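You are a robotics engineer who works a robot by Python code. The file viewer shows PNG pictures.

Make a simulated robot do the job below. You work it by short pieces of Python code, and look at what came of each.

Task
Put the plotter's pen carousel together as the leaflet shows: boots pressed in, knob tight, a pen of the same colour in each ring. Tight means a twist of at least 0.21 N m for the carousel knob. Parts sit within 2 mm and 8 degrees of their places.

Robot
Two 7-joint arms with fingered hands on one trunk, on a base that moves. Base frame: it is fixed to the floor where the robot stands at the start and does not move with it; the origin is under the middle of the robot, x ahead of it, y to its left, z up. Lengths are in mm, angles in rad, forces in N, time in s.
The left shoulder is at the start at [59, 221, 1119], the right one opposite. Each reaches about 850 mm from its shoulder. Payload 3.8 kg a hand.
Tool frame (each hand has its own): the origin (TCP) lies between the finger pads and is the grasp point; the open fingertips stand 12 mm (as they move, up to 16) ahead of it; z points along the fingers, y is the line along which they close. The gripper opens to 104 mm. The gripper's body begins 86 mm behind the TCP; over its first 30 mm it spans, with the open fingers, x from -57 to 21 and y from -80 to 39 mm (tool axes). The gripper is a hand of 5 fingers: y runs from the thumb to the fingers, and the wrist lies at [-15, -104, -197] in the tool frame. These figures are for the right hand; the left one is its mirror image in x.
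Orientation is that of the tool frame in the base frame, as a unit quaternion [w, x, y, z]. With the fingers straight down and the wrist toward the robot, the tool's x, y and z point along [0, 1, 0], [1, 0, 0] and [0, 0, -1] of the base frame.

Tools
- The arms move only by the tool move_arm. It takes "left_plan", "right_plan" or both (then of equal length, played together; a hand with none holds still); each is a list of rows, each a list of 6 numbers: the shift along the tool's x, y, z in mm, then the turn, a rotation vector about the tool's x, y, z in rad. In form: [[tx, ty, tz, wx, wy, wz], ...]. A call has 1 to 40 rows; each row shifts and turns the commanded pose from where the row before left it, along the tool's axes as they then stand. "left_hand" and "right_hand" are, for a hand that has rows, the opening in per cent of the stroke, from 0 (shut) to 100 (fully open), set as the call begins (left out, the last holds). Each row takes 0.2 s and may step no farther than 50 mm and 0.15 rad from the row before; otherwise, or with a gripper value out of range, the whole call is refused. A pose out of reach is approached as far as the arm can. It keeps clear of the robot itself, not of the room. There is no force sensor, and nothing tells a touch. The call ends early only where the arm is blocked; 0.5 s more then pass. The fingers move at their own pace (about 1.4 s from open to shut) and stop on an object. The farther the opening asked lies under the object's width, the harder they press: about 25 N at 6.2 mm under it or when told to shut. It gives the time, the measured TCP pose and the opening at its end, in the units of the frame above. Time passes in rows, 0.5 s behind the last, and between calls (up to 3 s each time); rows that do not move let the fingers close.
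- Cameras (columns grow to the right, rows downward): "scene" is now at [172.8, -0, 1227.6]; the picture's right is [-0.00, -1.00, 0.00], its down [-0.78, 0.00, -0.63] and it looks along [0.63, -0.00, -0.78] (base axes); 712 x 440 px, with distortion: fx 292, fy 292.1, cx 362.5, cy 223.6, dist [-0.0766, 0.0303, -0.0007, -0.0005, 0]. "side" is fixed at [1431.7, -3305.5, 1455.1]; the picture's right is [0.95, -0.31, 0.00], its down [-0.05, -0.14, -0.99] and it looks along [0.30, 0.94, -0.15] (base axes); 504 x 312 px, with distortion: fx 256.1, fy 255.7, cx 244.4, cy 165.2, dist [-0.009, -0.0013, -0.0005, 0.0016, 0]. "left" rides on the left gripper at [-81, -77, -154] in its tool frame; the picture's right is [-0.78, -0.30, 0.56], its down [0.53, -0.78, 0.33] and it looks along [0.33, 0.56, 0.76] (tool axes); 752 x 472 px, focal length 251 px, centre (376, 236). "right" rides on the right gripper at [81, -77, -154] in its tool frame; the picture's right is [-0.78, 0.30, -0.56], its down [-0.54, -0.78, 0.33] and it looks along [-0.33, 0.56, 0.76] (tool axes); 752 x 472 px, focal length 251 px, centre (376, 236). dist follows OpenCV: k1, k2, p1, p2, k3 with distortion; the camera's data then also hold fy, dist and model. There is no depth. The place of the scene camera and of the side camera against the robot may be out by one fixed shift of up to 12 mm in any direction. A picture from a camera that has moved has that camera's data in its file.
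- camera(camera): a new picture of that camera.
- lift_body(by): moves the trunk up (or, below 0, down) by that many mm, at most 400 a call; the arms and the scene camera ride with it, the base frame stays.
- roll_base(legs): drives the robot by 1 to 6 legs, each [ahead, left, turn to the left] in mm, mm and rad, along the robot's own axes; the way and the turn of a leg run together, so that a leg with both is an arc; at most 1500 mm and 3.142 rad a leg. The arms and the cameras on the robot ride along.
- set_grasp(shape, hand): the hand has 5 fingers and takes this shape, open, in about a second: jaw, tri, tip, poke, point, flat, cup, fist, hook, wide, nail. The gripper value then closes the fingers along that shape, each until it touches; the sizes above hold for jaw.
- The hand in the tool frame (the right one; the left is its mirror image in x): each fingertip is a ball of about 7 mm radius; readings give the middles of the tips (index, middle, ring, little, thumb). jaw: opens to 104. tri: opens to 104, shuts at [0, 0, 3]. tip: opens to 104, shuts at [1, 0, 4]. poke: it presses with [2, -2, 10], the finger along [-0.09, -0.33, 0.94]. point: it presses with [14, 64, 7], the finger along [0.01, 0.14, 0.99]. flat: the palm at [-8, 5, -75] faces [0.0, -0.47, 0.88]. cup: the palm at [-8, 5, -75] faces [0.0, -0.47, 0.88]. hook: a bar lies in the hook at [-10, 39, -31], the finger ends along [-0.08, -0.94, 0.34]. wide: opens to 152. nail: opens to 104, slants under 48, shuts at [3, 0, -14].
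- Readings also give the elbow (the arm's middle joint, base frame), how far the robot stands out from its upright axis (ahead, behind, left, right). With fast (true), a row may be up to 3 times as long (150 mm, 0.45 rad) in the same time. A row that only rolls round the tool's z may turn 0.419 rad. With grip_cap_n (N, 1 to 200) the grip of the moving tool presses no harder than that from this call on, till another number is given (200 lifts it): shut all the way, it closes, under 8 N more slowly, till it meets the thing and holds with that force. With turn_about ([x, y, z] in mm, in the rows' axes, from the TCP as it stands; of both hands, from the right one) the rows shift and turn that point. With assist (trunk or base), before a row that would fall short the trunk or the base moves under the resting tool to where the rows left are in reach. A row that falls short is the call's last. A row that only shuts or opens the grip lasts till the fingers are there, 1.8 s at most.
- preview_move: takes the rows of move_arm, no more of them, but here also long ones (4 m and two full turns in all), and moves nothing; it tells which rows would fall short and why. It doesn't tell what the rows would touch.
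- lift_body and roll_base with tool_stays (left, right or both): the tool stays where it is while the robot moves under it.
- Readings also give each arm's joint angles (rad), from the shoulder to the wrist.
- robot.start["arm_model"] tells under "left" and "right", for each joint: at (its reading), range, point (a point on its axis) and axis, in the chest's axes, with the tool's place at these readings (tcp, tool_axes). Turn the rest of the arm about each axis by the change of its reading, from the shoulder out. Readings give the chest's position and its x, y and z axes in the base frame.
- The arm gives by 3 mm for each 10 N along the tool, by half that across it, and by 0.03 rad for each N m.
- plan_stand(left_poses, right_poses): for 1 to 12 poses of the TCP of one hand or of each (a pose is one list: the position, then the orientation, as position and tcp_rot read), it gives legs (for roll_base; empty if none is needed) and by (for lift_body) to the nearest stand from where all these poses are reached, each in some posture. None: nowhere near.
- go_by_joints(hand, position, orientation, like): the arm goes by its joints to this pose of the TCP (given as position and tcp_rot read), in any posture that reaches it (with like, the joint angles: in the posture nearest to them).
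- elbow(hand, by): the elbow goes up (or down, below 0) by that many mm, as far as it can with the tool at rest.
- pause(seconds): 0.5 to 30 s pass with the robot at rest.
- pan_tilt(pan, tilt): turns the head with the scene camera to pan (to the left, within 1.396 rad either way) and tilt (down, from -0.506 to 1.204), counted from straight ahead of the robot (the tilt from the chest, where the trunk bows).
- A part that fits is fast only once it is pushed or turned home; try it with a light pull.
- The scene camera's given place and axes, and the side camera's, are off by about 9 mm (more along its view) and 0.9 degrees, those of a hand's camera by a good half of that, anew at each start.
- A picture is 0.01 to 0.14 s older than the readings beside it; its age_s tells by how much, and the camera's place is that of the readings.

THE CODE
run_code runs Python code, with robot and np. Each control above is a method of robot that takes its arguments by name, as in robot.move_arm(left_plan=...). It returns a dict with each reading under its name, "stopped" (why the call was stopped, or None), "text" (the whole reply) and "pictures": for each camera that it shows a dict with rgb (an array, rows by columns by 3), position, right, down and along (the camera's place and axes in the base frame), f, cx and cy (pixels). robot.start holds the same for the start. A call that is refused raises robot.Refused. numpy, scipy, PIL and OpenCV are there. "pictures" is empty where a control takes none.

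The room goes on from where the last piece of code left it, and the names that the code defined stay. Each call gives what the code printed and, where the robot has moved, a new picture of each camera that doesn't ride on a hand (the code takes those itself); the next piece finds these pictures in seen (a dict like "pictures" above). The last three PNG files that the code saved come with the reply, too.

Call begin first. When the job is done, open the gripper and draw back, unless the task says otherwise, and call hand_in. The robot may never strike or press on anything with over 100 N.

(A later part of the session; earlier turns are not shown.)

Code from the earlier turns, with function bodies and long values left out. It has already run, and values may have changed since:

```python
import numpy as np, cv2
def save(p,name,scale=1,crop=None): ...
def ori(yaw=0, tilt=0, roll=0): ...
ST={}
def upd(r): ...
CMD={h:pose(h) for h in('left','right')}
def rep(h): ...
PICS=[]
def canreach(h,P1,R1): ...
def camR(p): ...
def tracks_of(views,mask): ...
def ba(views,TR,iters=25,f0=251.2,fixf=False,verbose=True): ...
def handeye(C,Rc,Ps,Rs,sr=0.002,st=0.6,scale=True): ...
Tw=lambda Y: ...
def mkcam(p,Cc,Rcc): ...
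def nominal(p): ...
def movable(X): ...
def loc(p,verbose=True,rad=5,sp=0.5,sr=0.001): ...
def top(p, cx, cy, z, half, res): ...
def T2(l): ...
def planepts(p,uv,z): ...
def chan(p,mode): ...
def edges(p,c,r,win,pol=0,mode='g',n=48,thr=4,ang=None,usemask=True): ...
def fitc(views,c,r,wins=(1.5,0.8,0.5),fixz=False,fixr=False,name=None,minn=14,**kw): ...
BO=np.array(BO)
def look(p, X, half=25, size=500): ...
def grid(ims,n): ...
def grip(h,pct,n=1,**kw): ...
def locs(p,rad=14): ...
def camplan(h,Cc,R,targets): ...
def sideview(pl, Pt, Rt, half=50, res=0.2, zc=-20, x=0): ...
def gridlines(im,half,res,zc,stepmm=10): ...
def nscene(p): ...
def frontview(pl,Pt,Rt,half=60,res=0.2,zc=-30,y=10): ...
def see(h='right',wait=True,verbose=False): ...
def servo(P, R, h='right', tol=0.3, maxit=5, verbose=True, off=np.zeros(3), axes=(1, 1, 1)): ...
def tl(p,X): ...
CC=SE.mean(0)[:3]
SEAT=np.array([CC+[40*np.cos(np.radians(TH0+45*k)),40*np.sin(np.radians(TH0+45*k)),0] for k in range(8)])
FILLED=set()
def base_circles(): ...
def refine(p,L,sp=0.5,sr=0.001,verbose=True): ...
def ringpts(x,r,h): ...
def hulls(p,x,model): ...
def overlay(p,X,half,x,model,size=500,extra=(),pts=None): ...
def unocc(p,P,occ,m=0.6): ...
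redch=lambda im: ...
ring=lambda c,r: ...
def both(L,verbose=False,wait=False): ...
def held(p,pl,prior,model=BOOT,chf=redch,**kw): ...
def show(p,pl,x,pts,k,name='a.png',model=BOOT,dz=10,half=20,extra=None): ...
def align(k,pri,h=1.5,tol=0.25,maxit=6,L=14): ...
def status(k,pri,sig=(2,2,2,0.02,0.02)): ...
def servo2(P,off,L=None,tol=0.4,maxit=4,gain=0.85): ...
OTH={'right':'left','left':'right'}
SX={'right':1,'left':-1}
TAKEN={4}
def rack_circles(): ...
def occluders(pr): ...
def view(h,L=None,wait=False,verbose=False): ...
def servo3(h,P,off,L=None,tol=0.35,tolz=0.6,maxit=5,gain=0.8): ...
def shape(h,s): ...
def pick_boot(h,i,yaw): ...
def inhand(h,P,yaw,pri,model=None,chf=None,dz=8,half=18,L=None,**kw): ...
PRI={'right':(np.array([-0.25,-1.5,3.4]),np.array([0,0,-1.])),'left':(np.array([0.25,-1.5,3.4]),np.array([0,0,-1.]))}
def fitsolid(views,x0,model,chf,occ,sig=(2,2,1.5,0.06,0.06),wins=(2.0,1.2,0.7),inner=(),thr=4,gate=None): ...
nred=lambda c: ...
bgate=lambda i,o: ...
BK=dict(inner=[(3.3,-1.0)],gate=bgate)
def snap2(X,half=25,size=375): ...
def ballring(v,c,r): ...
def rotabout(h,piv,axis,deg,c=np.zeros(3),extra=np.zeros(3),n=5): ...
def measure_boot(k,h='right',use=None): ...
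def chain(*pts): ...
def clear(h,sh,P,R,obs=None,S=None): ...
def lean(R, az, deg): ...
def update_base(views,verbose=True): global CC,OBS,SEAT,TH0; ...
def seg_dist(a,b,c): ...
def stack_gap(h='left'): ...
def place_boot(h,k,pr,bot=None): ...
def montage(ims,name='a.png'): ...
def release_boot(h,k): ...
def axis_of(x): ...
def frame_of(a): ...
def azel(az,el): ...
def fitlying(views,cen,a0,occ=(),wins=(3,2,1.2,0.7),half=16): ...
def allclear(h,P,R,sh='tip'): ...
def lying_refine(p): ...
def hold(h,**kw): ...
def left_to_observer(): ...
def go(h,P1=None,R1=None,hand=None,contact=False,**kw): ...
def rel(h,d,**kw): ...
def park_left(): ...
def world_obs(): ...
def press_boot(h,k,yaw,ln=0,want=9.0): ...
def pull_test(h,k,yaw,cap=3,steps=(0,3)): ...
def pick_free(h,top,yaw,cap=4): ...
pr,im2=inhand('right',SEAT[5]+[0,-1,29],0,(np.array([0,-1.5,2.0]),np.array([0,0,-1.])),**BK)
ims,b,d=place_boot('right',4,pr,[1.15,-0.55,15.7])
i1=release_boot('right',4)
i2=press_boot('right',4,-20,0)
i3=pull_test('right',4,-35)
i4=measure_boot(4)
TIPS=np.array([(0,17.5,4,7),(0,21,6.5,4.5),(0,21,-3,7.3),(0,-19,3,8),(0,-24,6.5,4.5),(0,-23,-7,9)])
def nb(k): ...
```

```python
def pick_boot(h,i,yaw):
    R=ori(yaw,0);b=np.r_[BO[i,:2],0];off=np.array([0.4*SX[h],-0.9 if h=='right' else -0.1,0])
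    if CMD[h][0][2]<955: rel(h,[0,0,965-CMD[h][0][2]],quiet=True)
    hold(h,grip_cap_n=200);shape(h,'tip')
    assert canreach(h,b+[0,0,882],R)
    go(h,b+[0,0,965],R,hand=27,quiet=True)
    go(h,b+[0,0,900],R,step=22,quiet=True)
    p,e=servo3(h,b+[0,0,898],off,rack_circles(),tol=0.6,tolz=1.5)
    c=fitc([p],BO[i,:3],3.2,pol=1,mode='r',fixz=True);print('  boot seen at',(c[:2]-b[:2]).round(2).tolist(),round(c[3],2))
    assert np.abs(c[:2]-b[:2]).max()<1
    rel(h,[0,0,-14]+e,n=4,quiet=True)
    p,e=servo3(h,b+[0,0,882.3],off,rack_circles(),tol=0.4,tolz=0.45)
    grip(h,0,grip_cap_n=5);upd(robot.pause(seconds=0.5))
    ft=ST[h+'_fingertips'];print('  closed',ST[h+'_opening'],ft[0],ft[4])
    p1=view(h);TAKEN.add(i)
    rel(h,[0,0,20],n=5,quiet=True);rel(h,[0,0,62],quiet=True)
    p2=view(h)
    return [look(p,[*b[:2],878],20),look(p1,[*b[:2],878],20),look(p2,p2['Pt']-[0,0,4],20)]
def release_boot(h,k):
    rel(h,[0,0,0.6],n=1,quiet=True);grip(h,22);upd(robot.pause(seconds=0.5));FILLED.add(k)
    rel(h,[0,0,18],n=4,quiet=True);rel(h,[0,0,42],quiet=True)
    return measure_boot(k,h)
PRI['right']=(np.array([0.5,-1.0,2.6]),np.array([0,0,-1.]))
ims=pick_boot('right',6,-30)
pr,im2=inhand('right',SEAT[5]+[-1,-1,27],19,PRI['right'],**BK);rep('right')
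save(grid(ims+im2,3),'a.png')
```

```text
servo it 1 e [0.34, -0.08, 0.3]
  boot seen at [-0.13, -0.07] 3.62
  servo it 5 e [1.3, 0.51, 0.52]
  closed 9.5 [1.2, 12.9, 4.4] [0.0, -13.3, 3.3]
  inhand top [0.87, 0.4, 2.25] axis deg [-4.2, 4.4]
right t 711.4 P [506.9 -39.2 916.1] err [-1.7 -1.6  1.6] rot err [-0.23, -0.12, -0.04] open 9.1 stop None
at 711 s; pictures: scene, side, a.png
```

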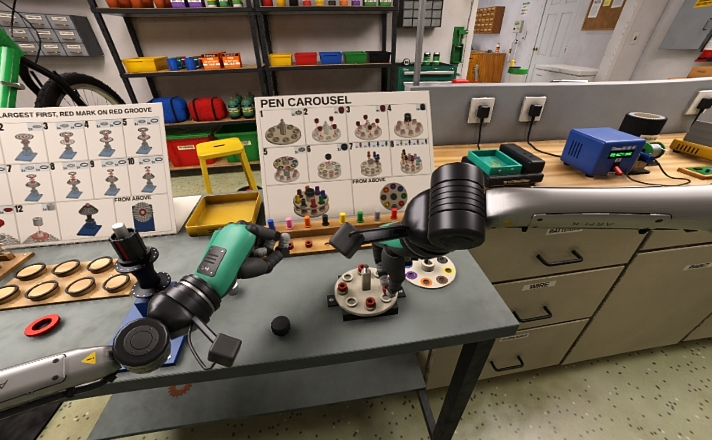

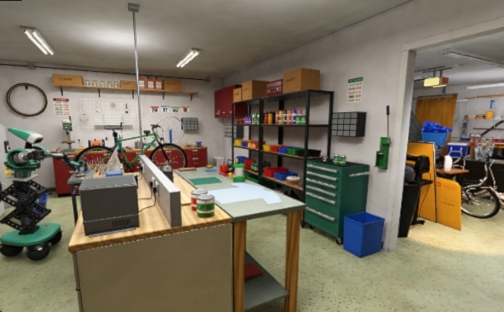

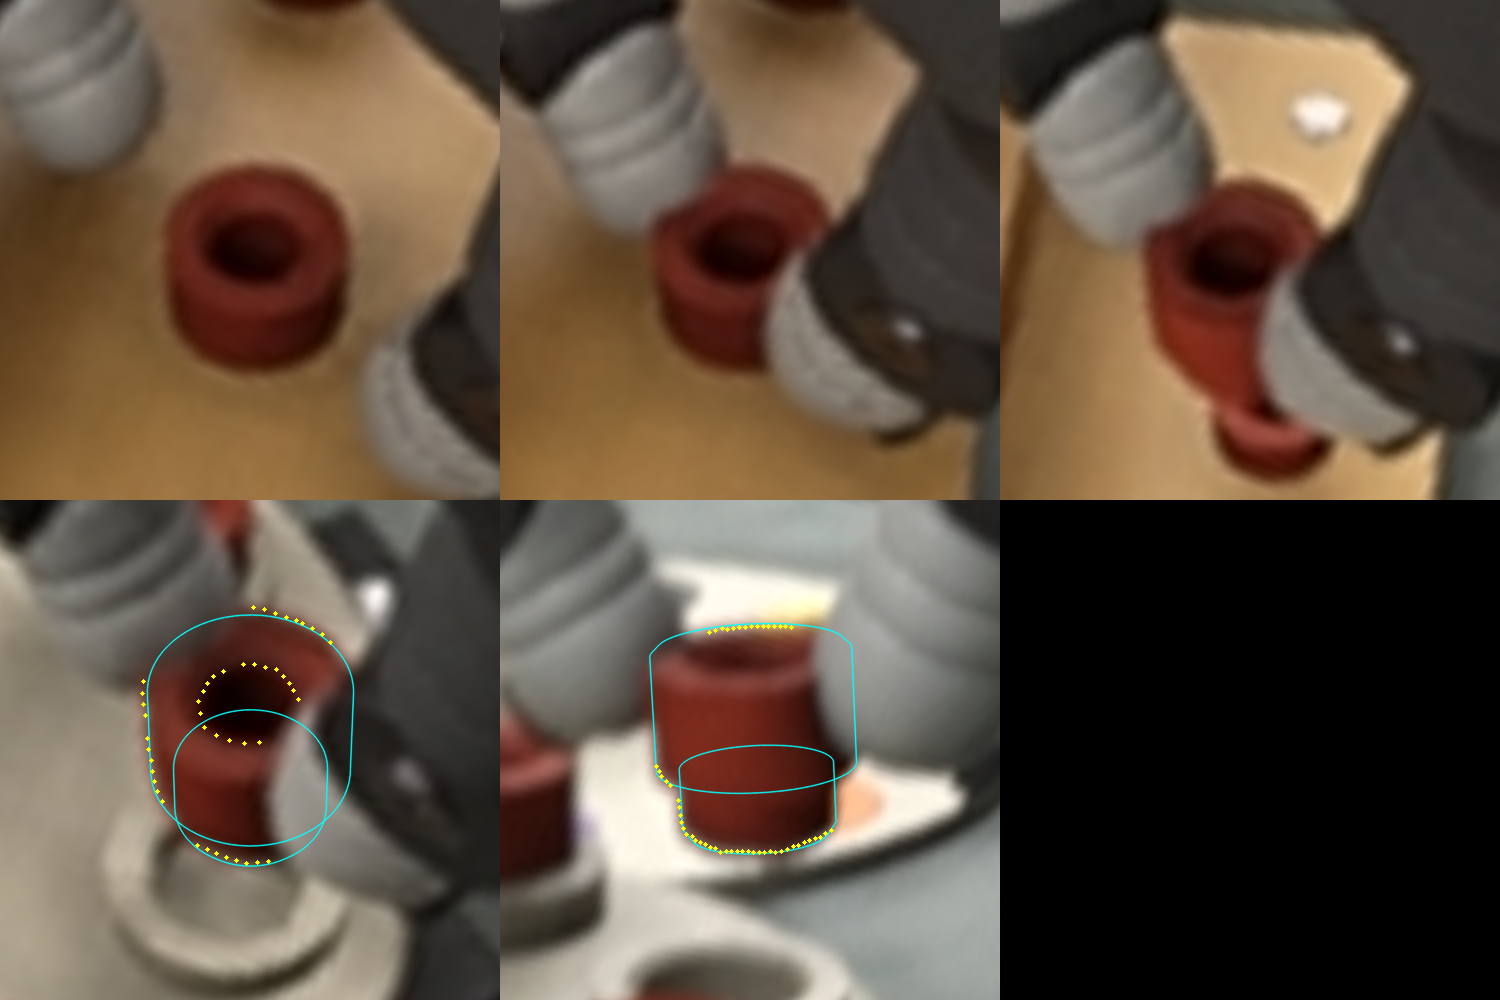

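```python
ims,b,d=place_boot('right',5,pr,[1.6,-0.6,16.2]);montage(ims)
```

```text
base [533.35, -4.3, 8.86] med 0.17
  servo it 2 e [0.04, 0.3, -0.25]
  bot-seat [-0.1 -0.3  2.3] defl [-0.  -0.   0.1] open 9.1
  bot-seat [ 0.3 -0.  -1.2] defl [0.3 0.1 0.8] open 9.0
  bot-seat [ 0.1  0.1 -1.7] defl [0.2 0.2 2.1] open 8.6
at 715 s; pictures: scene, side, a.png
```

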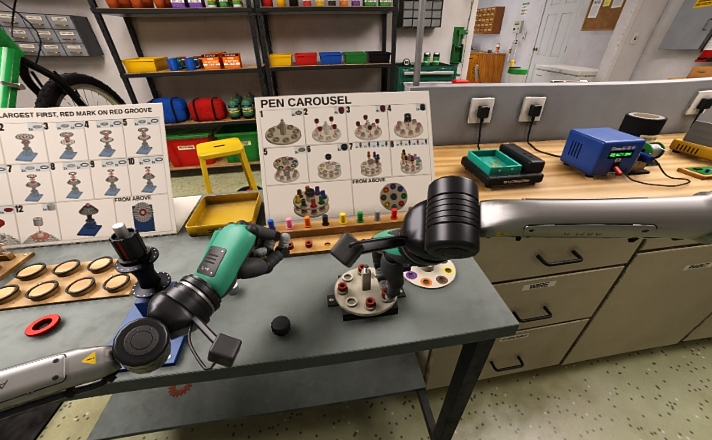

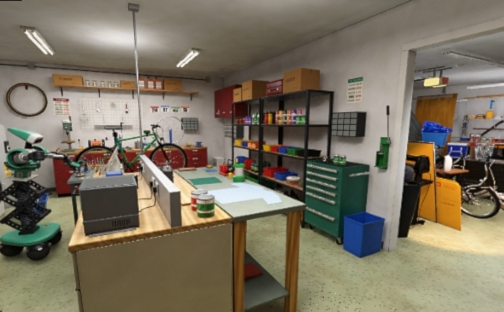

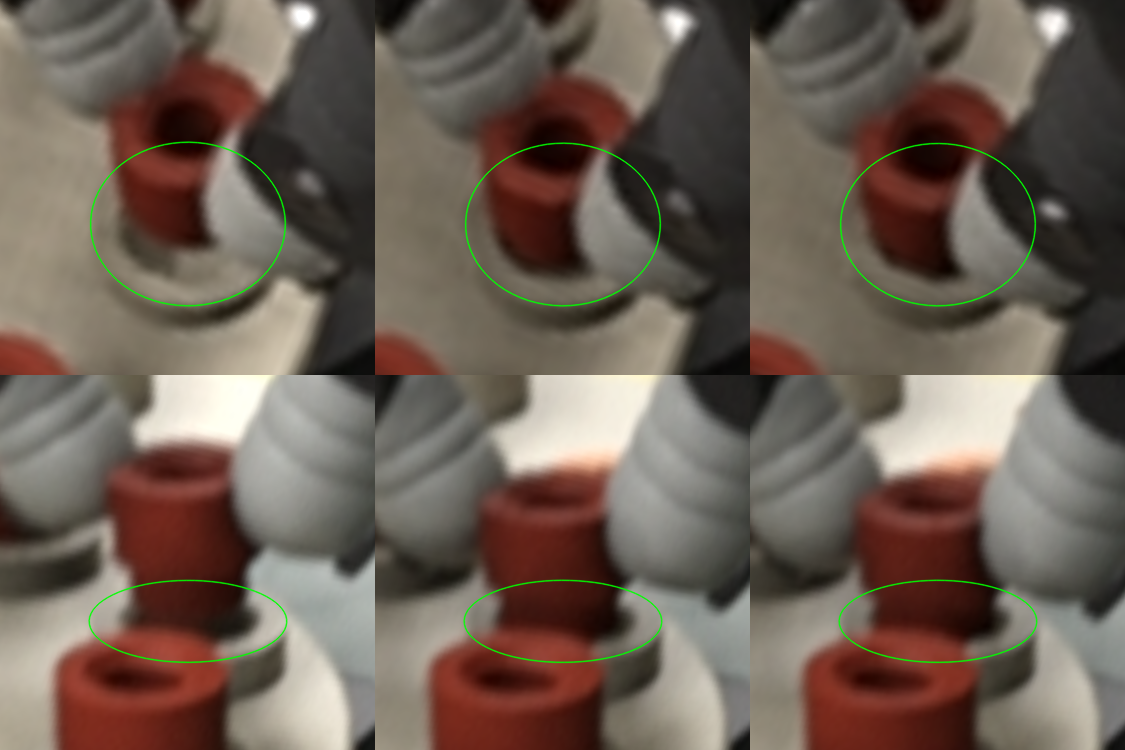

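```python
r_=release_boot('right',5)
print(r_)
import inspect
```

```text
boot 5 top-seat [0.18, -0.28, 9.36] tilt [ 0.4 -0.6]
[array([[[146, 136, 118],
        [145, 136, 117],
        [144, 134, 116],
        ...,
        [ 99,  98,  91],
        [ 99,  98,  91],
        [ 98,  98,  91]],

       [[146, 136, 117],
        [145, 135, 116],
        [144, 134, 115],
        ...,
        [ 97,  96,  90],
        [ 97,  96,  90],
        [ 97,  96,  90]],

       [[145, 135, 117],
        [144, 134, 116],
        [143, 133, 115],
        ...,
        [ 96,  95,  88],
        [ 95,  95,  88],
        [ 95,  94,  88]],

       ...,

       [[108,  36,  24],
        [108,  36,  24],
        [108,  36,  24],
        ...,
        [  5,   6,   5],
        [  6,   7,   6],
        [  6,   7,   6]],

       [[107,  36,  24],
        [107,  36,  24],
        [107,  36,  24],
        ...,
        [  7,   8,   7],
        [  7,   8,   7],
        [  7,   8,   7]],

       [[106,  36,  24],
        [106,  36,  24],
        [106,  36,  24],
        ...,
        [  8,   9,   8],
        [  8,   9,   8],
        [  9,  10,   9]]], shape=(375, 375, 3), dtype=uint8), array([[[158, 150, 133],
        [159, 151, 134],
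        [159, 151, 134],
        ...,
        [254, 248, 235],
        [254, 248, 235],
        [254, 248, 235]],

       [[158, 150, 133],
        [158, 150, 133],
        [159, 151, 133],
        ...,
        [254, 247, 234],
        [254, 247, 234],
        [254, 247, 234]],

       [[157, 149, 132],
        [158, 150, 133],
        [158, 150, 133],
        ...,
        [254, 245, 232],
        [254, 245, 233],
        [254, 246, 233]],

       ...,

       [[233, 226, 211],
        [233, 226, 211],
        [233, 226, 210],
        ...,
        [ 20,  20,  19],
        [ 21,  21,  20],
        [ 21,  21,  20]],

       [[233, 226, 211],
        [233, 226, 211],
        [233, 226, 210],
        ...,
        [ 20,  21,  19],
        [ 20,  21,  19],
        [ 21,  21,  19]],

       [[233, 226, 211],
        [233, 226, 211],
        [233, 226, 210],
        ...,
        [ 19,  21,  19],
        [ 20,  21,  19],
        [ 20,  21,  19]]], shape=(375, 375, 3), dtype=uint8)]
at 719 s; pictures: scene, side
```

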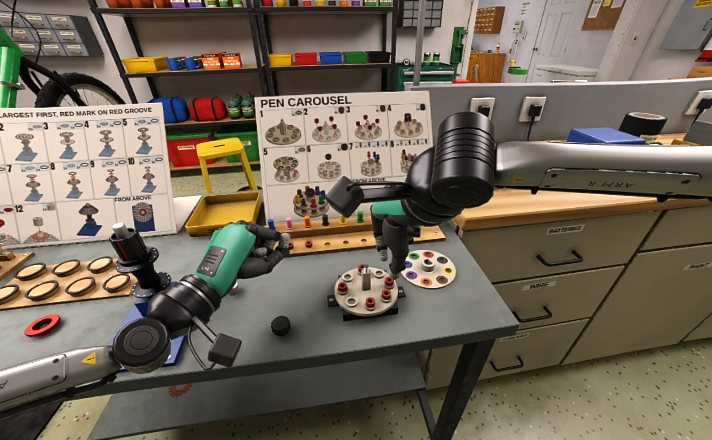

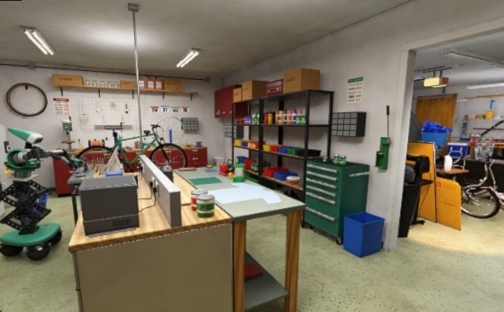

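```python
ims=press_boot('right',5,0,0);ims+=measure_boot(5,'right');montage([ims[:2],ims[2:]])
```

```text
poke tip [2.2 1.  3.3]
  servo it 2 e [-0.14, -0.13, -0.46]
  ball-seat [-0.7  0.4 15.4] defl [-0.1  0.2  0.5]
  ball-seat [-0.8  1.3 15.8] defl [0.7 0.1 3.7]
  ball-seat [-0.9  1.2 15.6] defl [0.6 0.  7. ]
  ball-seat [-0.5  0.6 16.6] defl [0.8 0.1 9.5]
boot 5 top-seat [0.15, -0.34, 9.25] tilt [ 0.8 -0.4]
at 733 s; pictures: scene, side, a.png
```

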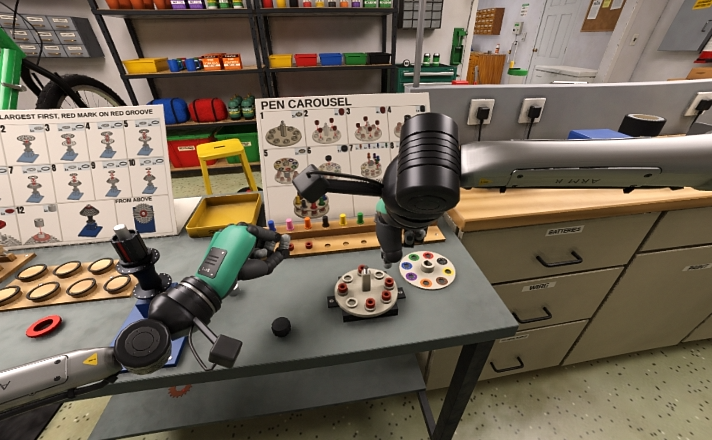

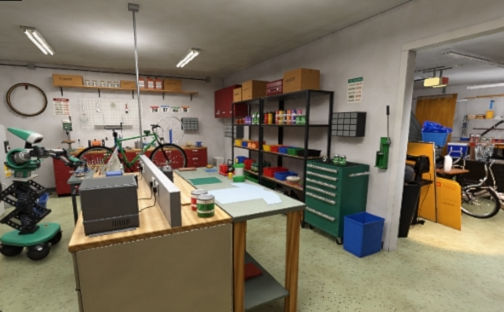

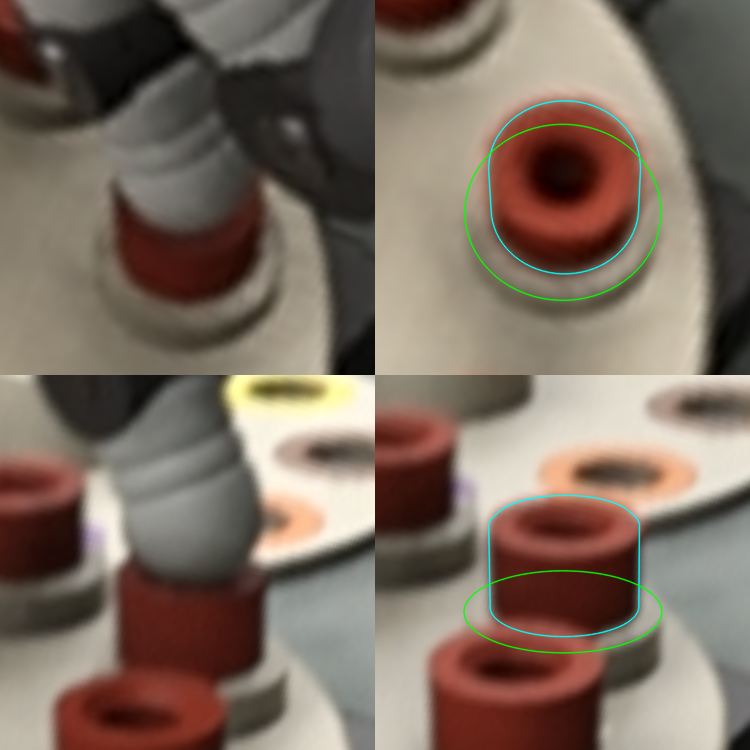

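```python
update_base([view('right'),view('left')])
ims=pull_test('right',5,19);ims+=measure_boot(5,'right');montage([ims[:2],ims[2:]])
```

```text
base [533.78, -4.44, 8.93] med 0.14
  servo it 1 e [0.29, 0.15, -0.44]
  servo it 1 e [0.35, 0.08, 0.18]
  pull Pt-seat [ 1.3  0.3 11.5] defl [0. 0. 0.] open 10.7
  pull Pt-seat [ 1.5  0.2 14.1] defl [ 0.1 -0.1 -0.4] open 10.7
boot 5 top-seat [-0.02, -0.07, 9.35] tilt [ 0.8 -0.7]
at 746 s; pictures: scene, side, a.png
```

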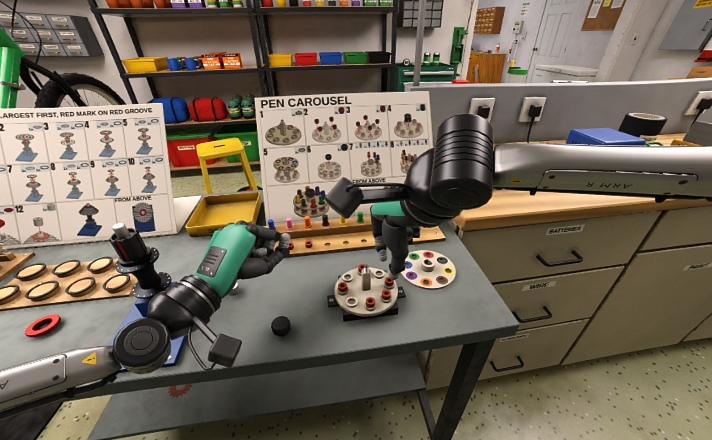

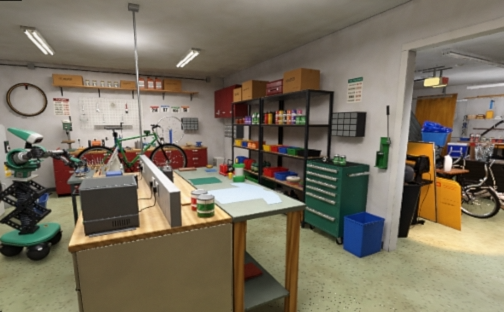

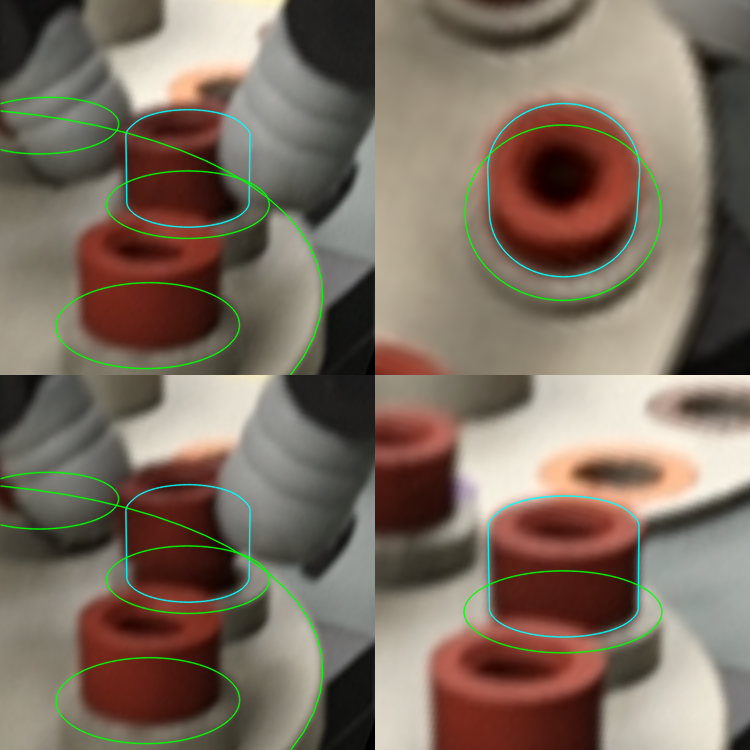

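```python
print(type(PICS),len(PICS))
for i,p in enumerate(PICS[-8:]): print(i,{k:(v if np.size(v)<4 else '') for k,v in p.items() if k in('cam','name','Pt','t','h')})
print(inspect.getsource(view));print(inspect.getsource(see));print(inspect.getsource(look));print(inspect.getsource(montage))
```

```text
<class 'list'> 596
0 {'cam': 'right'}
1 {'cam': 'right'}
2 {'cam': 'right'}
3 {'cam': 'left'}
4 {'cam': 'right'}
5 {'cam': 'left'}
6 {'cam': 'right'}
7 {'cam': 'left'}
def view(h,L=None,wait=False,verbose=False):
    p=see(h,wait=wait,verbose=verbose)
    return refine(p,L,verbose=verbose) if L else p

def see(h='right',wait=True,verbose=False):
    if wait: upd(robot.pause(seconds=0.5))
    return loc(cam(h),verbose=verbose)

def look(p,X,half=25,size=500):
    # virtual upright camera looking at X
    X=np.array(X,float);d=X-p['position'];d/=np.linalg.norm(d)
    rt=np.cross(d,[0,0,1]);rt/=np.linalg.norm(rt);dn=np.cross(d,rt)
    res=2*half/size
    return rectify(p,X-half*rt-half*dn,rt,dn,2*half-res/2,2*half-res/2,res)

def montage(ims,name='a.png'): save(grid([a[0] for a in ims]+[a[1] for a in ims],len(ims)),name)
at 746 s; pictures: none, as the robot has not moved
```

```python
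a=look(PICS[-5],[*CC[:2],888],70,560);b=look(PICS[-3],[*CC[:2],888],70,560)
d_=np.clip(np.abs(a.astype(int)-b)*3,0,255).astype(np.uint8)
save(grid([a,b,d_],3),'a.png')
```

```text
at 746 s; pictures: a.png
```

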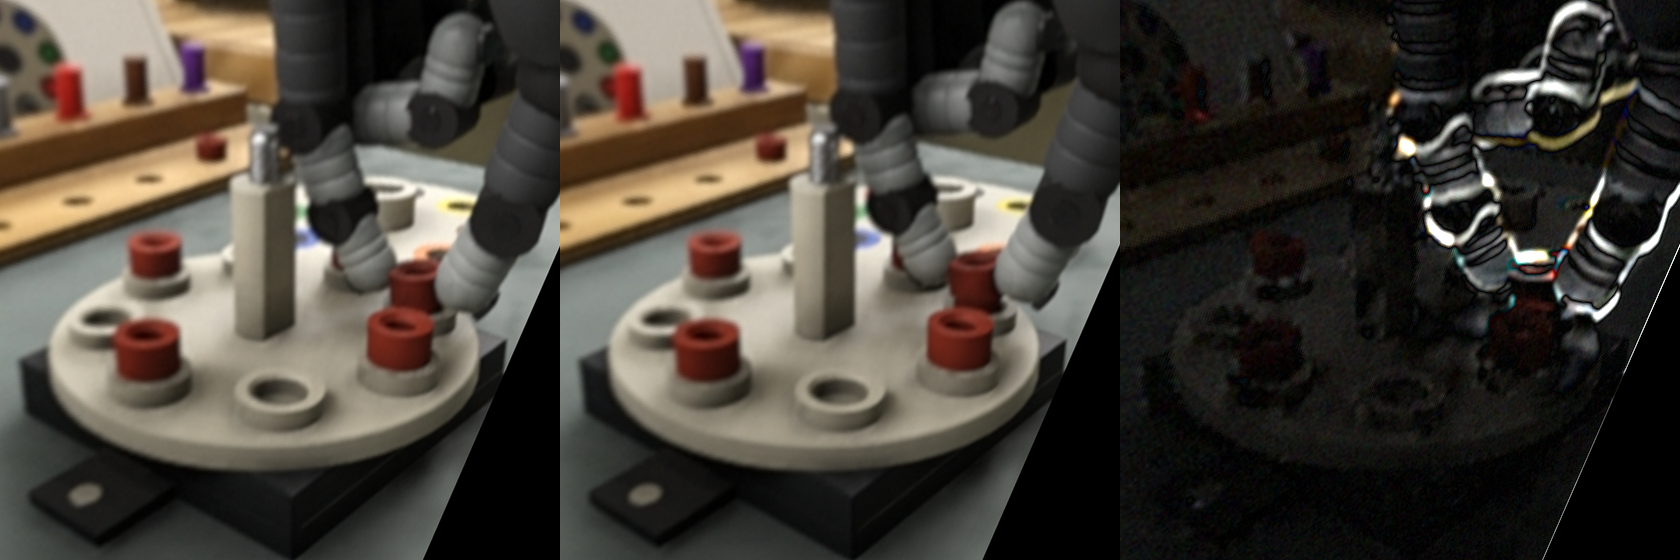

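```python
update_base([view('right'),view('left')])
n0=len(PICS)
ims=press_boot('right',5,0,0,want=12);
pl_=[p for p in PICS[n0:] if p['cam']=='left'][-1]
ims+=measure_boot(5,'right');montage([ims[:2],ims[2:]])
save(look(pl_,[*CC[:2],905],80,700),'b.png')
```

```text
base [533.87, -4.45, 8.97] med 0.17
  poke tip [ 2.2 -0.1  2.3]
  servo it 2 e [-0.21, -0.0, 0.24]
  ball-seat [ 0.9  1.3 17.2] defl [0.3 0.4 2.1]
  ball-seat [ 1.2  0.3 16.4] defl [0.8 0.7 5.8]
  ball-seat [ 1.5  1.1 16.7] defl [1.5 0.7 9.1]
  ball-seat [ 0.6  0.8 16.3] defl [ 1.7  0.8 11.8]
boot 5 top-seat [-0.25, 0.02, 9.59] tilt [ 0.8 -0.3]
at 760 s; pictures: scene, side, a.png, b.png
```

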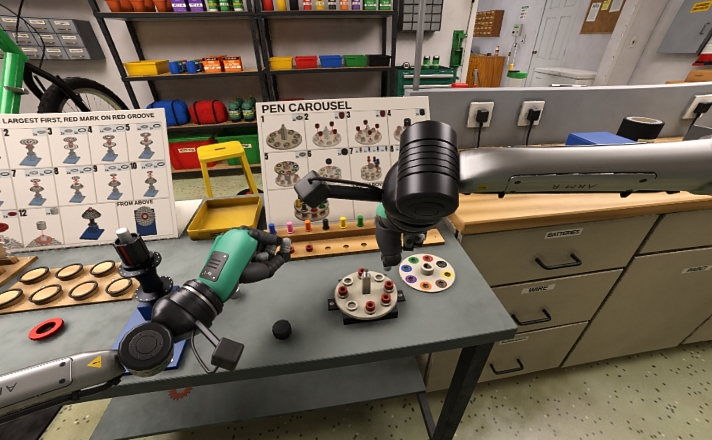

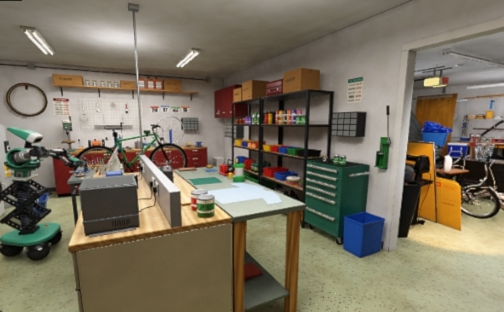

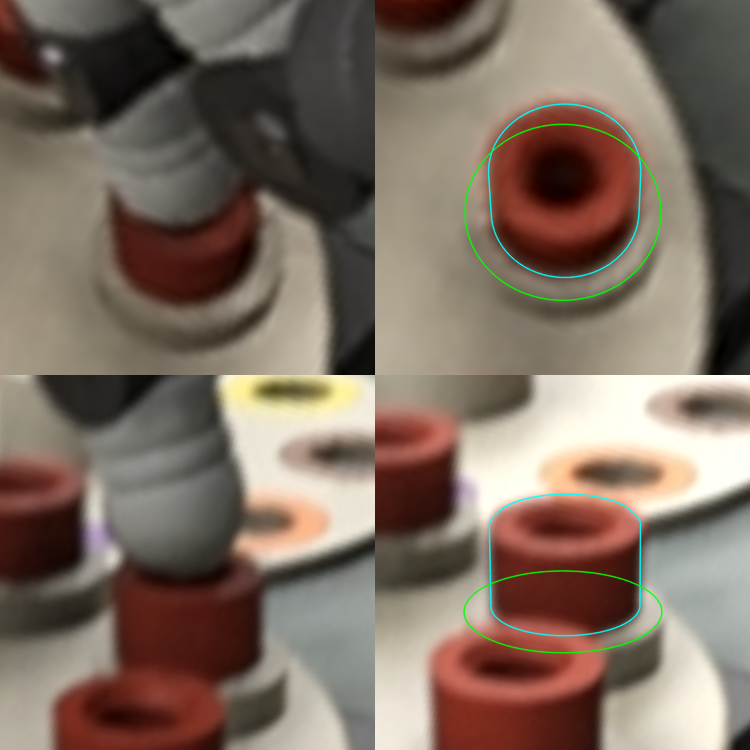

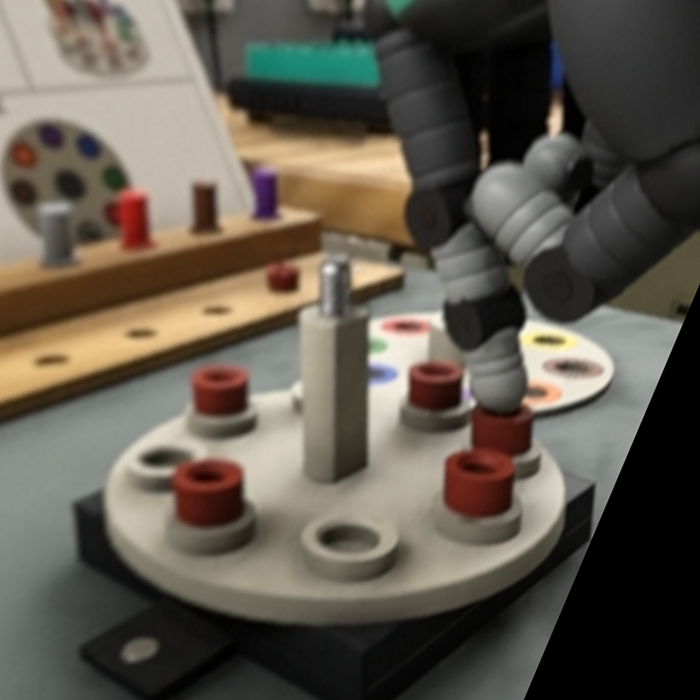

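```python
def pulldiff(h,k,yaw,**kw):
    update_base([view('right'),view('left')])
    n0=len(PICS);ims=pull_test(h,k,yaw,**kw)
    L=[p for p in PICS[n0:] if p['cam']==OTH[h]]
    a=look(L[-2],[*CC[:2],888],70,560);b=look(L[-1],[*CC[:2],888],70,560)
    d_=np.clip(np.abs(a.astype(int)-b)*3,0,255).astype(np.uint8)
    save(grid([a,b,d_],3),'a.png')
    measure_boot(k,h)
pulldiff('right',5,19)
```

```text
base [534.0, -4.45, 8.86] med 0.13
  servo it 1 e [0.34, 0.49, 1.05]
  servo it 1 e [0.04, 0.37, -0.29]
  pull Pt-seat [ 1.4 -0.1 12. ] defl [0. 0. 0.] open 9.8
  pull Pt-seat [ 1.4 -0.1 14. ] defl [ 0.  -0.  -1.1] open 9.6
boot 5 top-seat [-0.6, 0.12, 9.41] tilt [ 1.  -0.9]
at 774 s; pictures: scene, side, a.png
```

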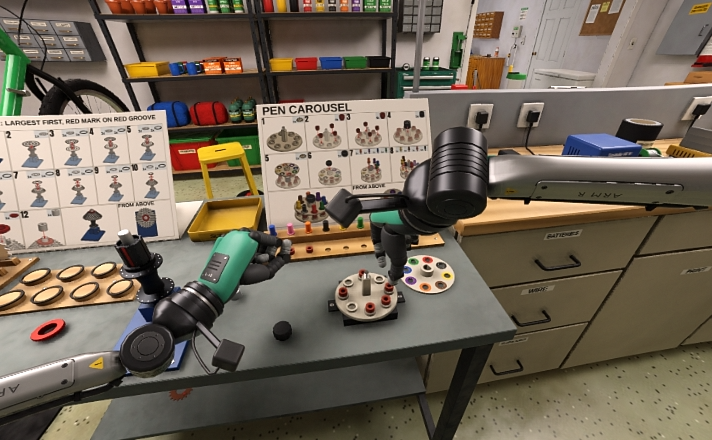

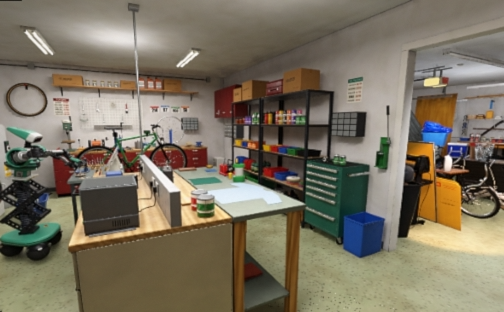

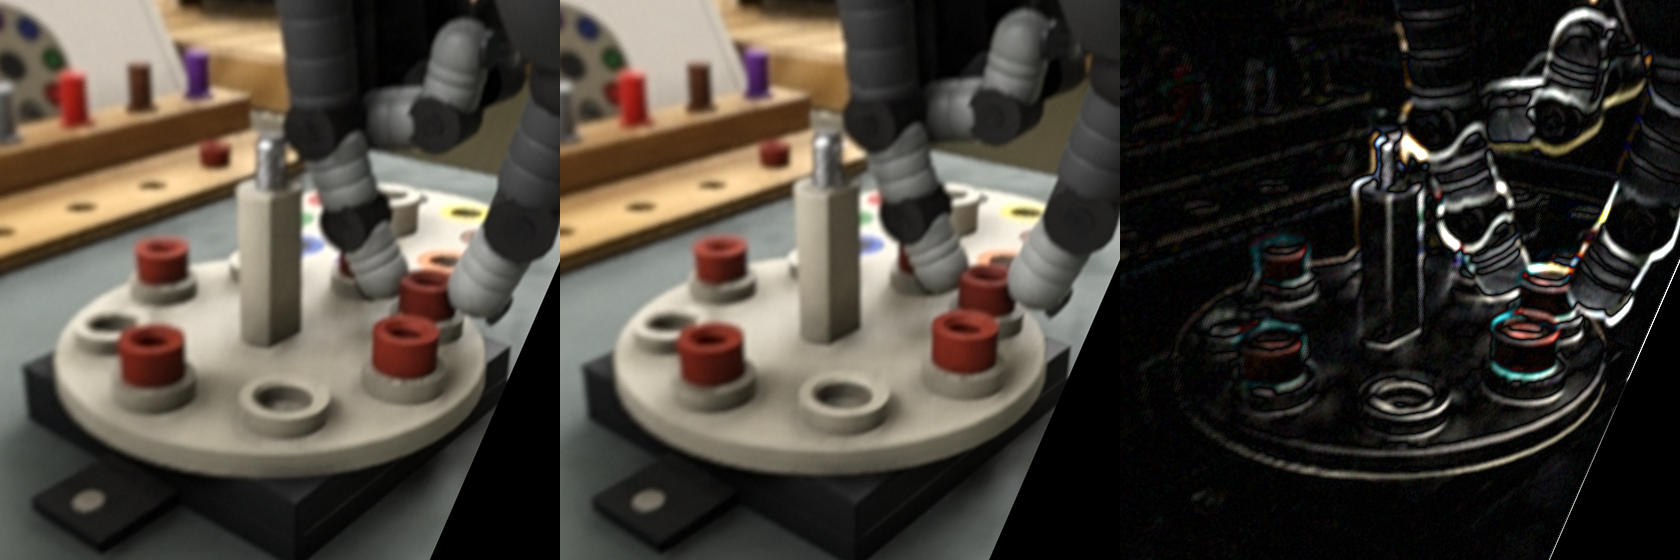

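```python
ims=pick_boot('right',7,-30);save(grid(ims,3),'a.png')
```

```text
  servo it 3 e [0.42, 0.01, -0.06]
  boot seen at [-0.14, 0.18] 3.6
  servo it 2 e [0.06, 0.13, 0.29]
  closed 7.8 [0.8, 9.8, 4.0] [-0.2, -14.0, 3.6]
at 785 s; pictures: scene, side, a.png
```

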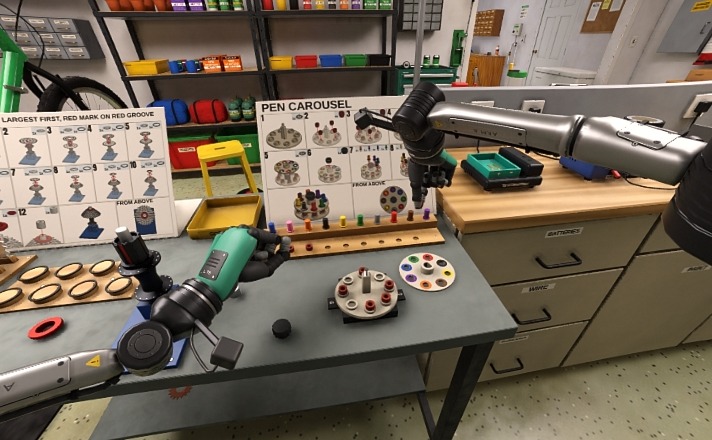

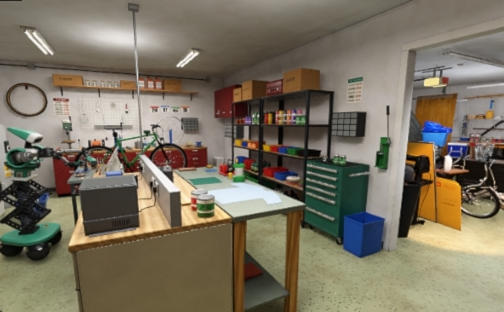

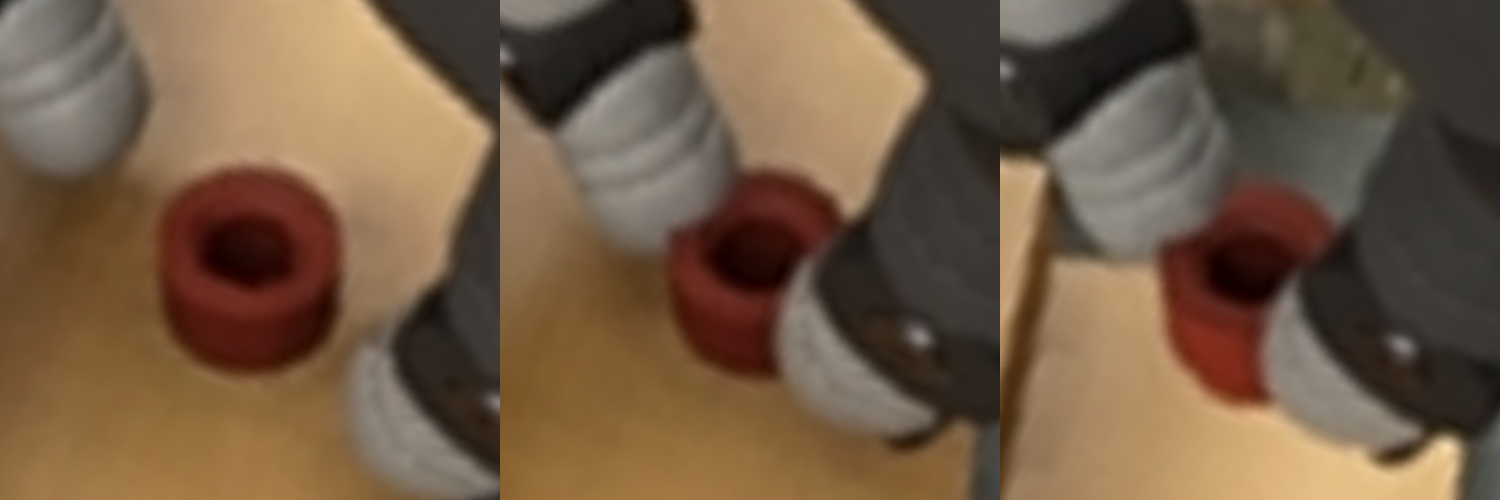

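```python
print(PRI,BK)
print([ (y,round(clear('right','tip',SEAT[7]+[0,0,12],ori(y,0)),1)) for y in(-20,-10,-3,5,15,30)])
pr,ims=inhand('right',SEAT[7]+[0,0,29],-3,PRI,**BK);save(grid(ims,2),'a.png');print(pr, pr[0]-14*pr[1])
```

```text
{'right': (array([ 0.5, -1. ,  2.6]), array([ 0.,  0., -1.])), 'left': (array([0.3, 0.2, 1.8]), array([ 0.,  0., -1.]))} {'inner': [(3.3, -1.0)], 'gate': <function <lambda> at 0x7fd0cbd77a60>}
[(-20, np.float64(-4.5)), (-10, np.float64(0.0)), (-3, np.float64(3.6)), (5, np.float64(7.8)), (15, np.float64(13.0)), (30, np.float64(20.7))]
Traceback (most recent call last):
  File "code104", line 3, in <module>
    pr,ims=inhand('right',SEAT[7]+[0,0,29],-3,PRI,**BK);save(grid(ims,2),'a.png');print(pr, pr[0]-14*pr[1])
           ~~~~~~^^^^^^^^^^^^^^^^^^^^^^^^^^^^^^^^^^^^^^
  File "code35", line 46, in inhand
    x,pts,pr=held(p,pl,pri,model=model,chf=chf,**kw)
             ~~~~^^^^^^^^^^^^^^^^^^^^^^^^^^^^^^^^^^^
  File "code29", line 6, in held
    c,a=prior;aw=p['Rt']@a
                 ~~~~~~~^~
numpy._core._exceptions._UFuncNoLoopError: ufunc 'matmul' did not contain a loop with signature matching types (dtype('float64'), dtype('<U4')) -> None
at 788 s; pictures: scene, side
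```

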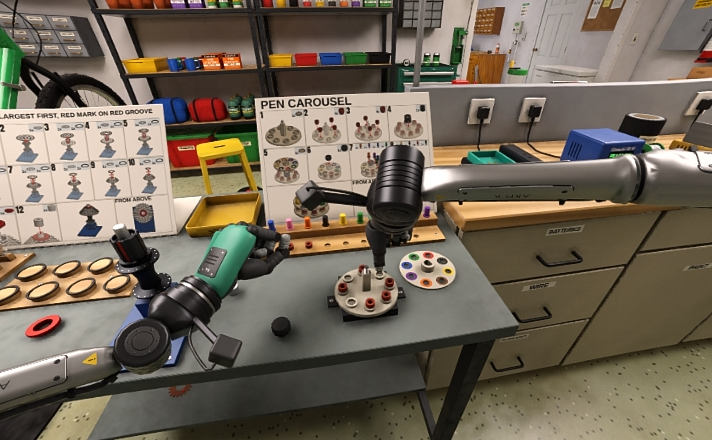

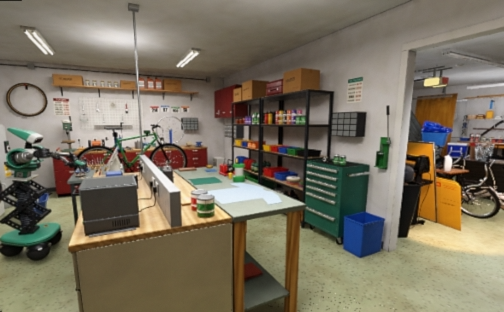

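```python
pr,ims=inhand('right',SEAT[7]+[0,0,29],-3,PRI['right'],**BK);save(grid(ims,2),'a.png');print(pr, pr[0]-14*pr[1])
```

```text
inhand top [1.13, -0.82, 4.06] axis deg [4.5, -0.5]
(array([ 1.1, -0.8,  4.1]), array([ 0.1, -0. , -1. ])) [ 0.  -0.7 18. ]
at 789 s; pictures: scene, side, a.png
```

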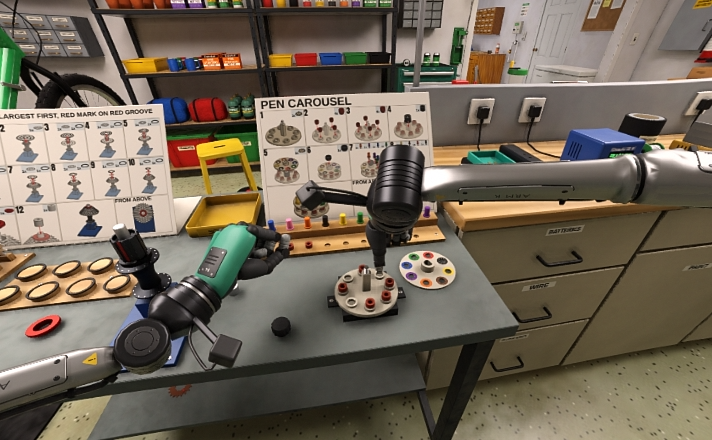

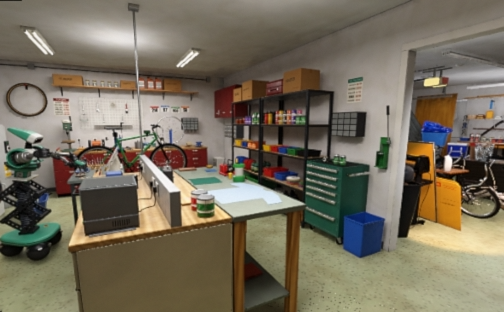

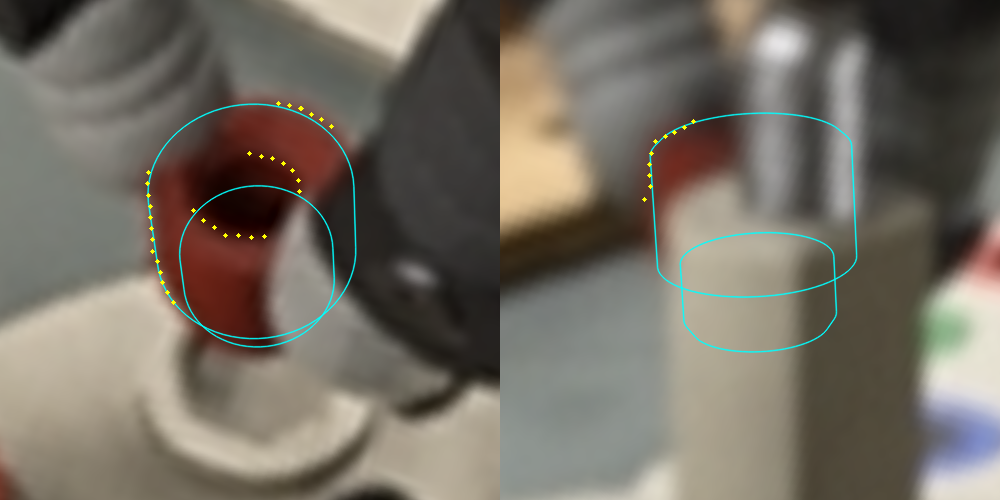

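```python
pl=PICS[-1];print(pl['cam'],pl['position'],CMD['left'][0],SEAT[7])
def losgap(c,X):
    d=(X-c)[:2];d=d/np.linalg.norm(d);v=CC[:2]-c[:2];return d[0]*v[1]-d[1]*v[0]
for s in([0,0],[40,0],[50,30],[70,30],[0,-50],[60,50]): print(s,losgap(pl['position']+[*s,0],SEAT[7]))
```

```text
left [371.9 137.  978. ] [558.8 133.1 953.7] [566.3 -28.  887.5]
[0, 0] -2.9253101452877956
[40, 0] -7.475580284710901
[50, 30] -11.927510120447167
[70, 30] -14.55158130464271
[0, -50] 3.848132079681946
[60, 50] -14.892434175287477
at 789 s; pictures: none, as the robot has not moved
```

```python
Pm=np.array([588,-12,926.]);print(clear('right','tip',Pm,ori(-3,0)))
pr,ims=inhand('right',Pm,-3,PRI['right'],**BK);save(grid(ims,2),'a.png');print(pr, pr[0]-14*pr[1])
```

```text
15.4
  inhand top [1.8, -1.6, 2.64] axis deg [4.5, 0.3]
(array([ 1.8, -1.6,  2.6]), array([ 0.1,  0. , -1. ])) [ 0.7 -1.7 16.6]
at 791 s; pictures: scene, side, a.png
```

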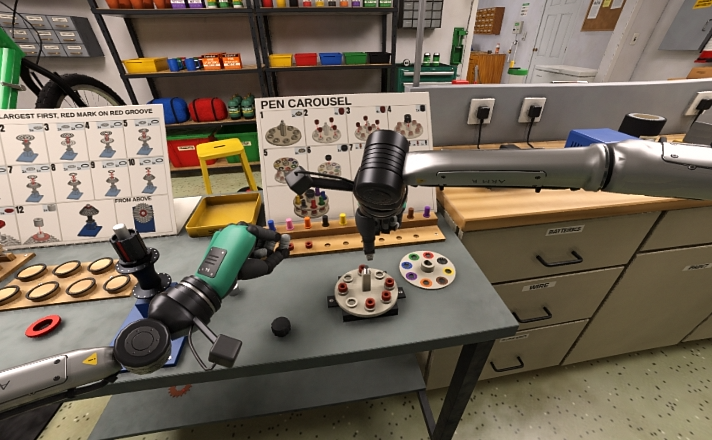

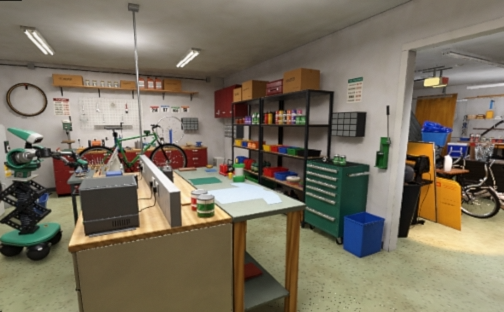

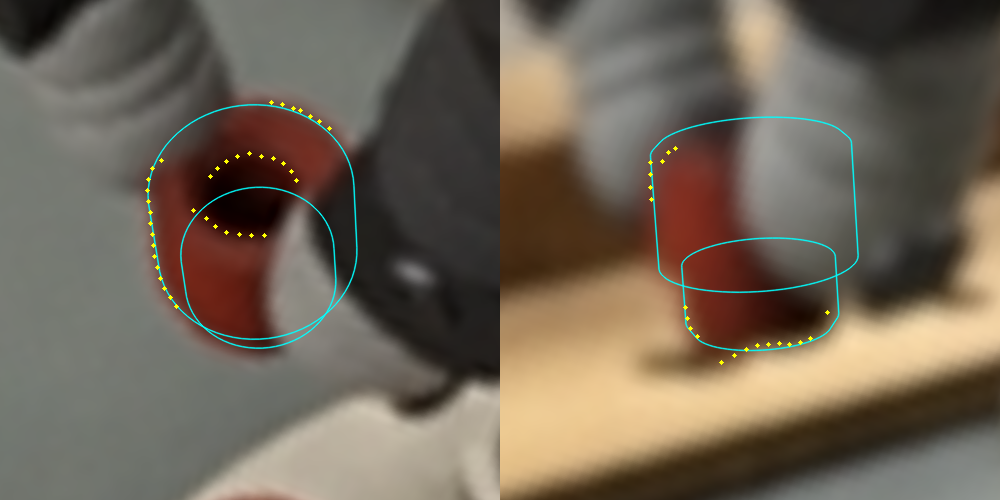

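```python
R=CMD['right'][1];bot=np.array([0.6,-1.4,16.7])
go('right',SEAT[7]+[0,0,10]-R@bot+[0,0,8],quiet=True,step=12)
ims,b,d=place_boot('right',7,pr,bot);montage(ims)
```

```text
base [533.26, -4.55, 8.08] med 0.14
  servo it 6 e [-0.27, -0.13, -0.26]
  bot-seat [0.3 0.1 2.3] defl [ 0.  0. -0.] open 6.0
  bot-seat [ 0.5  0.7 -1.6] defl [0.3 0.6 0.4] open 7.0
  bot-seat [ 0.1  0.5 -4.7] defl [ 0.2  0.8 -0.9] open 7.1
at 798 s; pictures: scene, side, a.png
```

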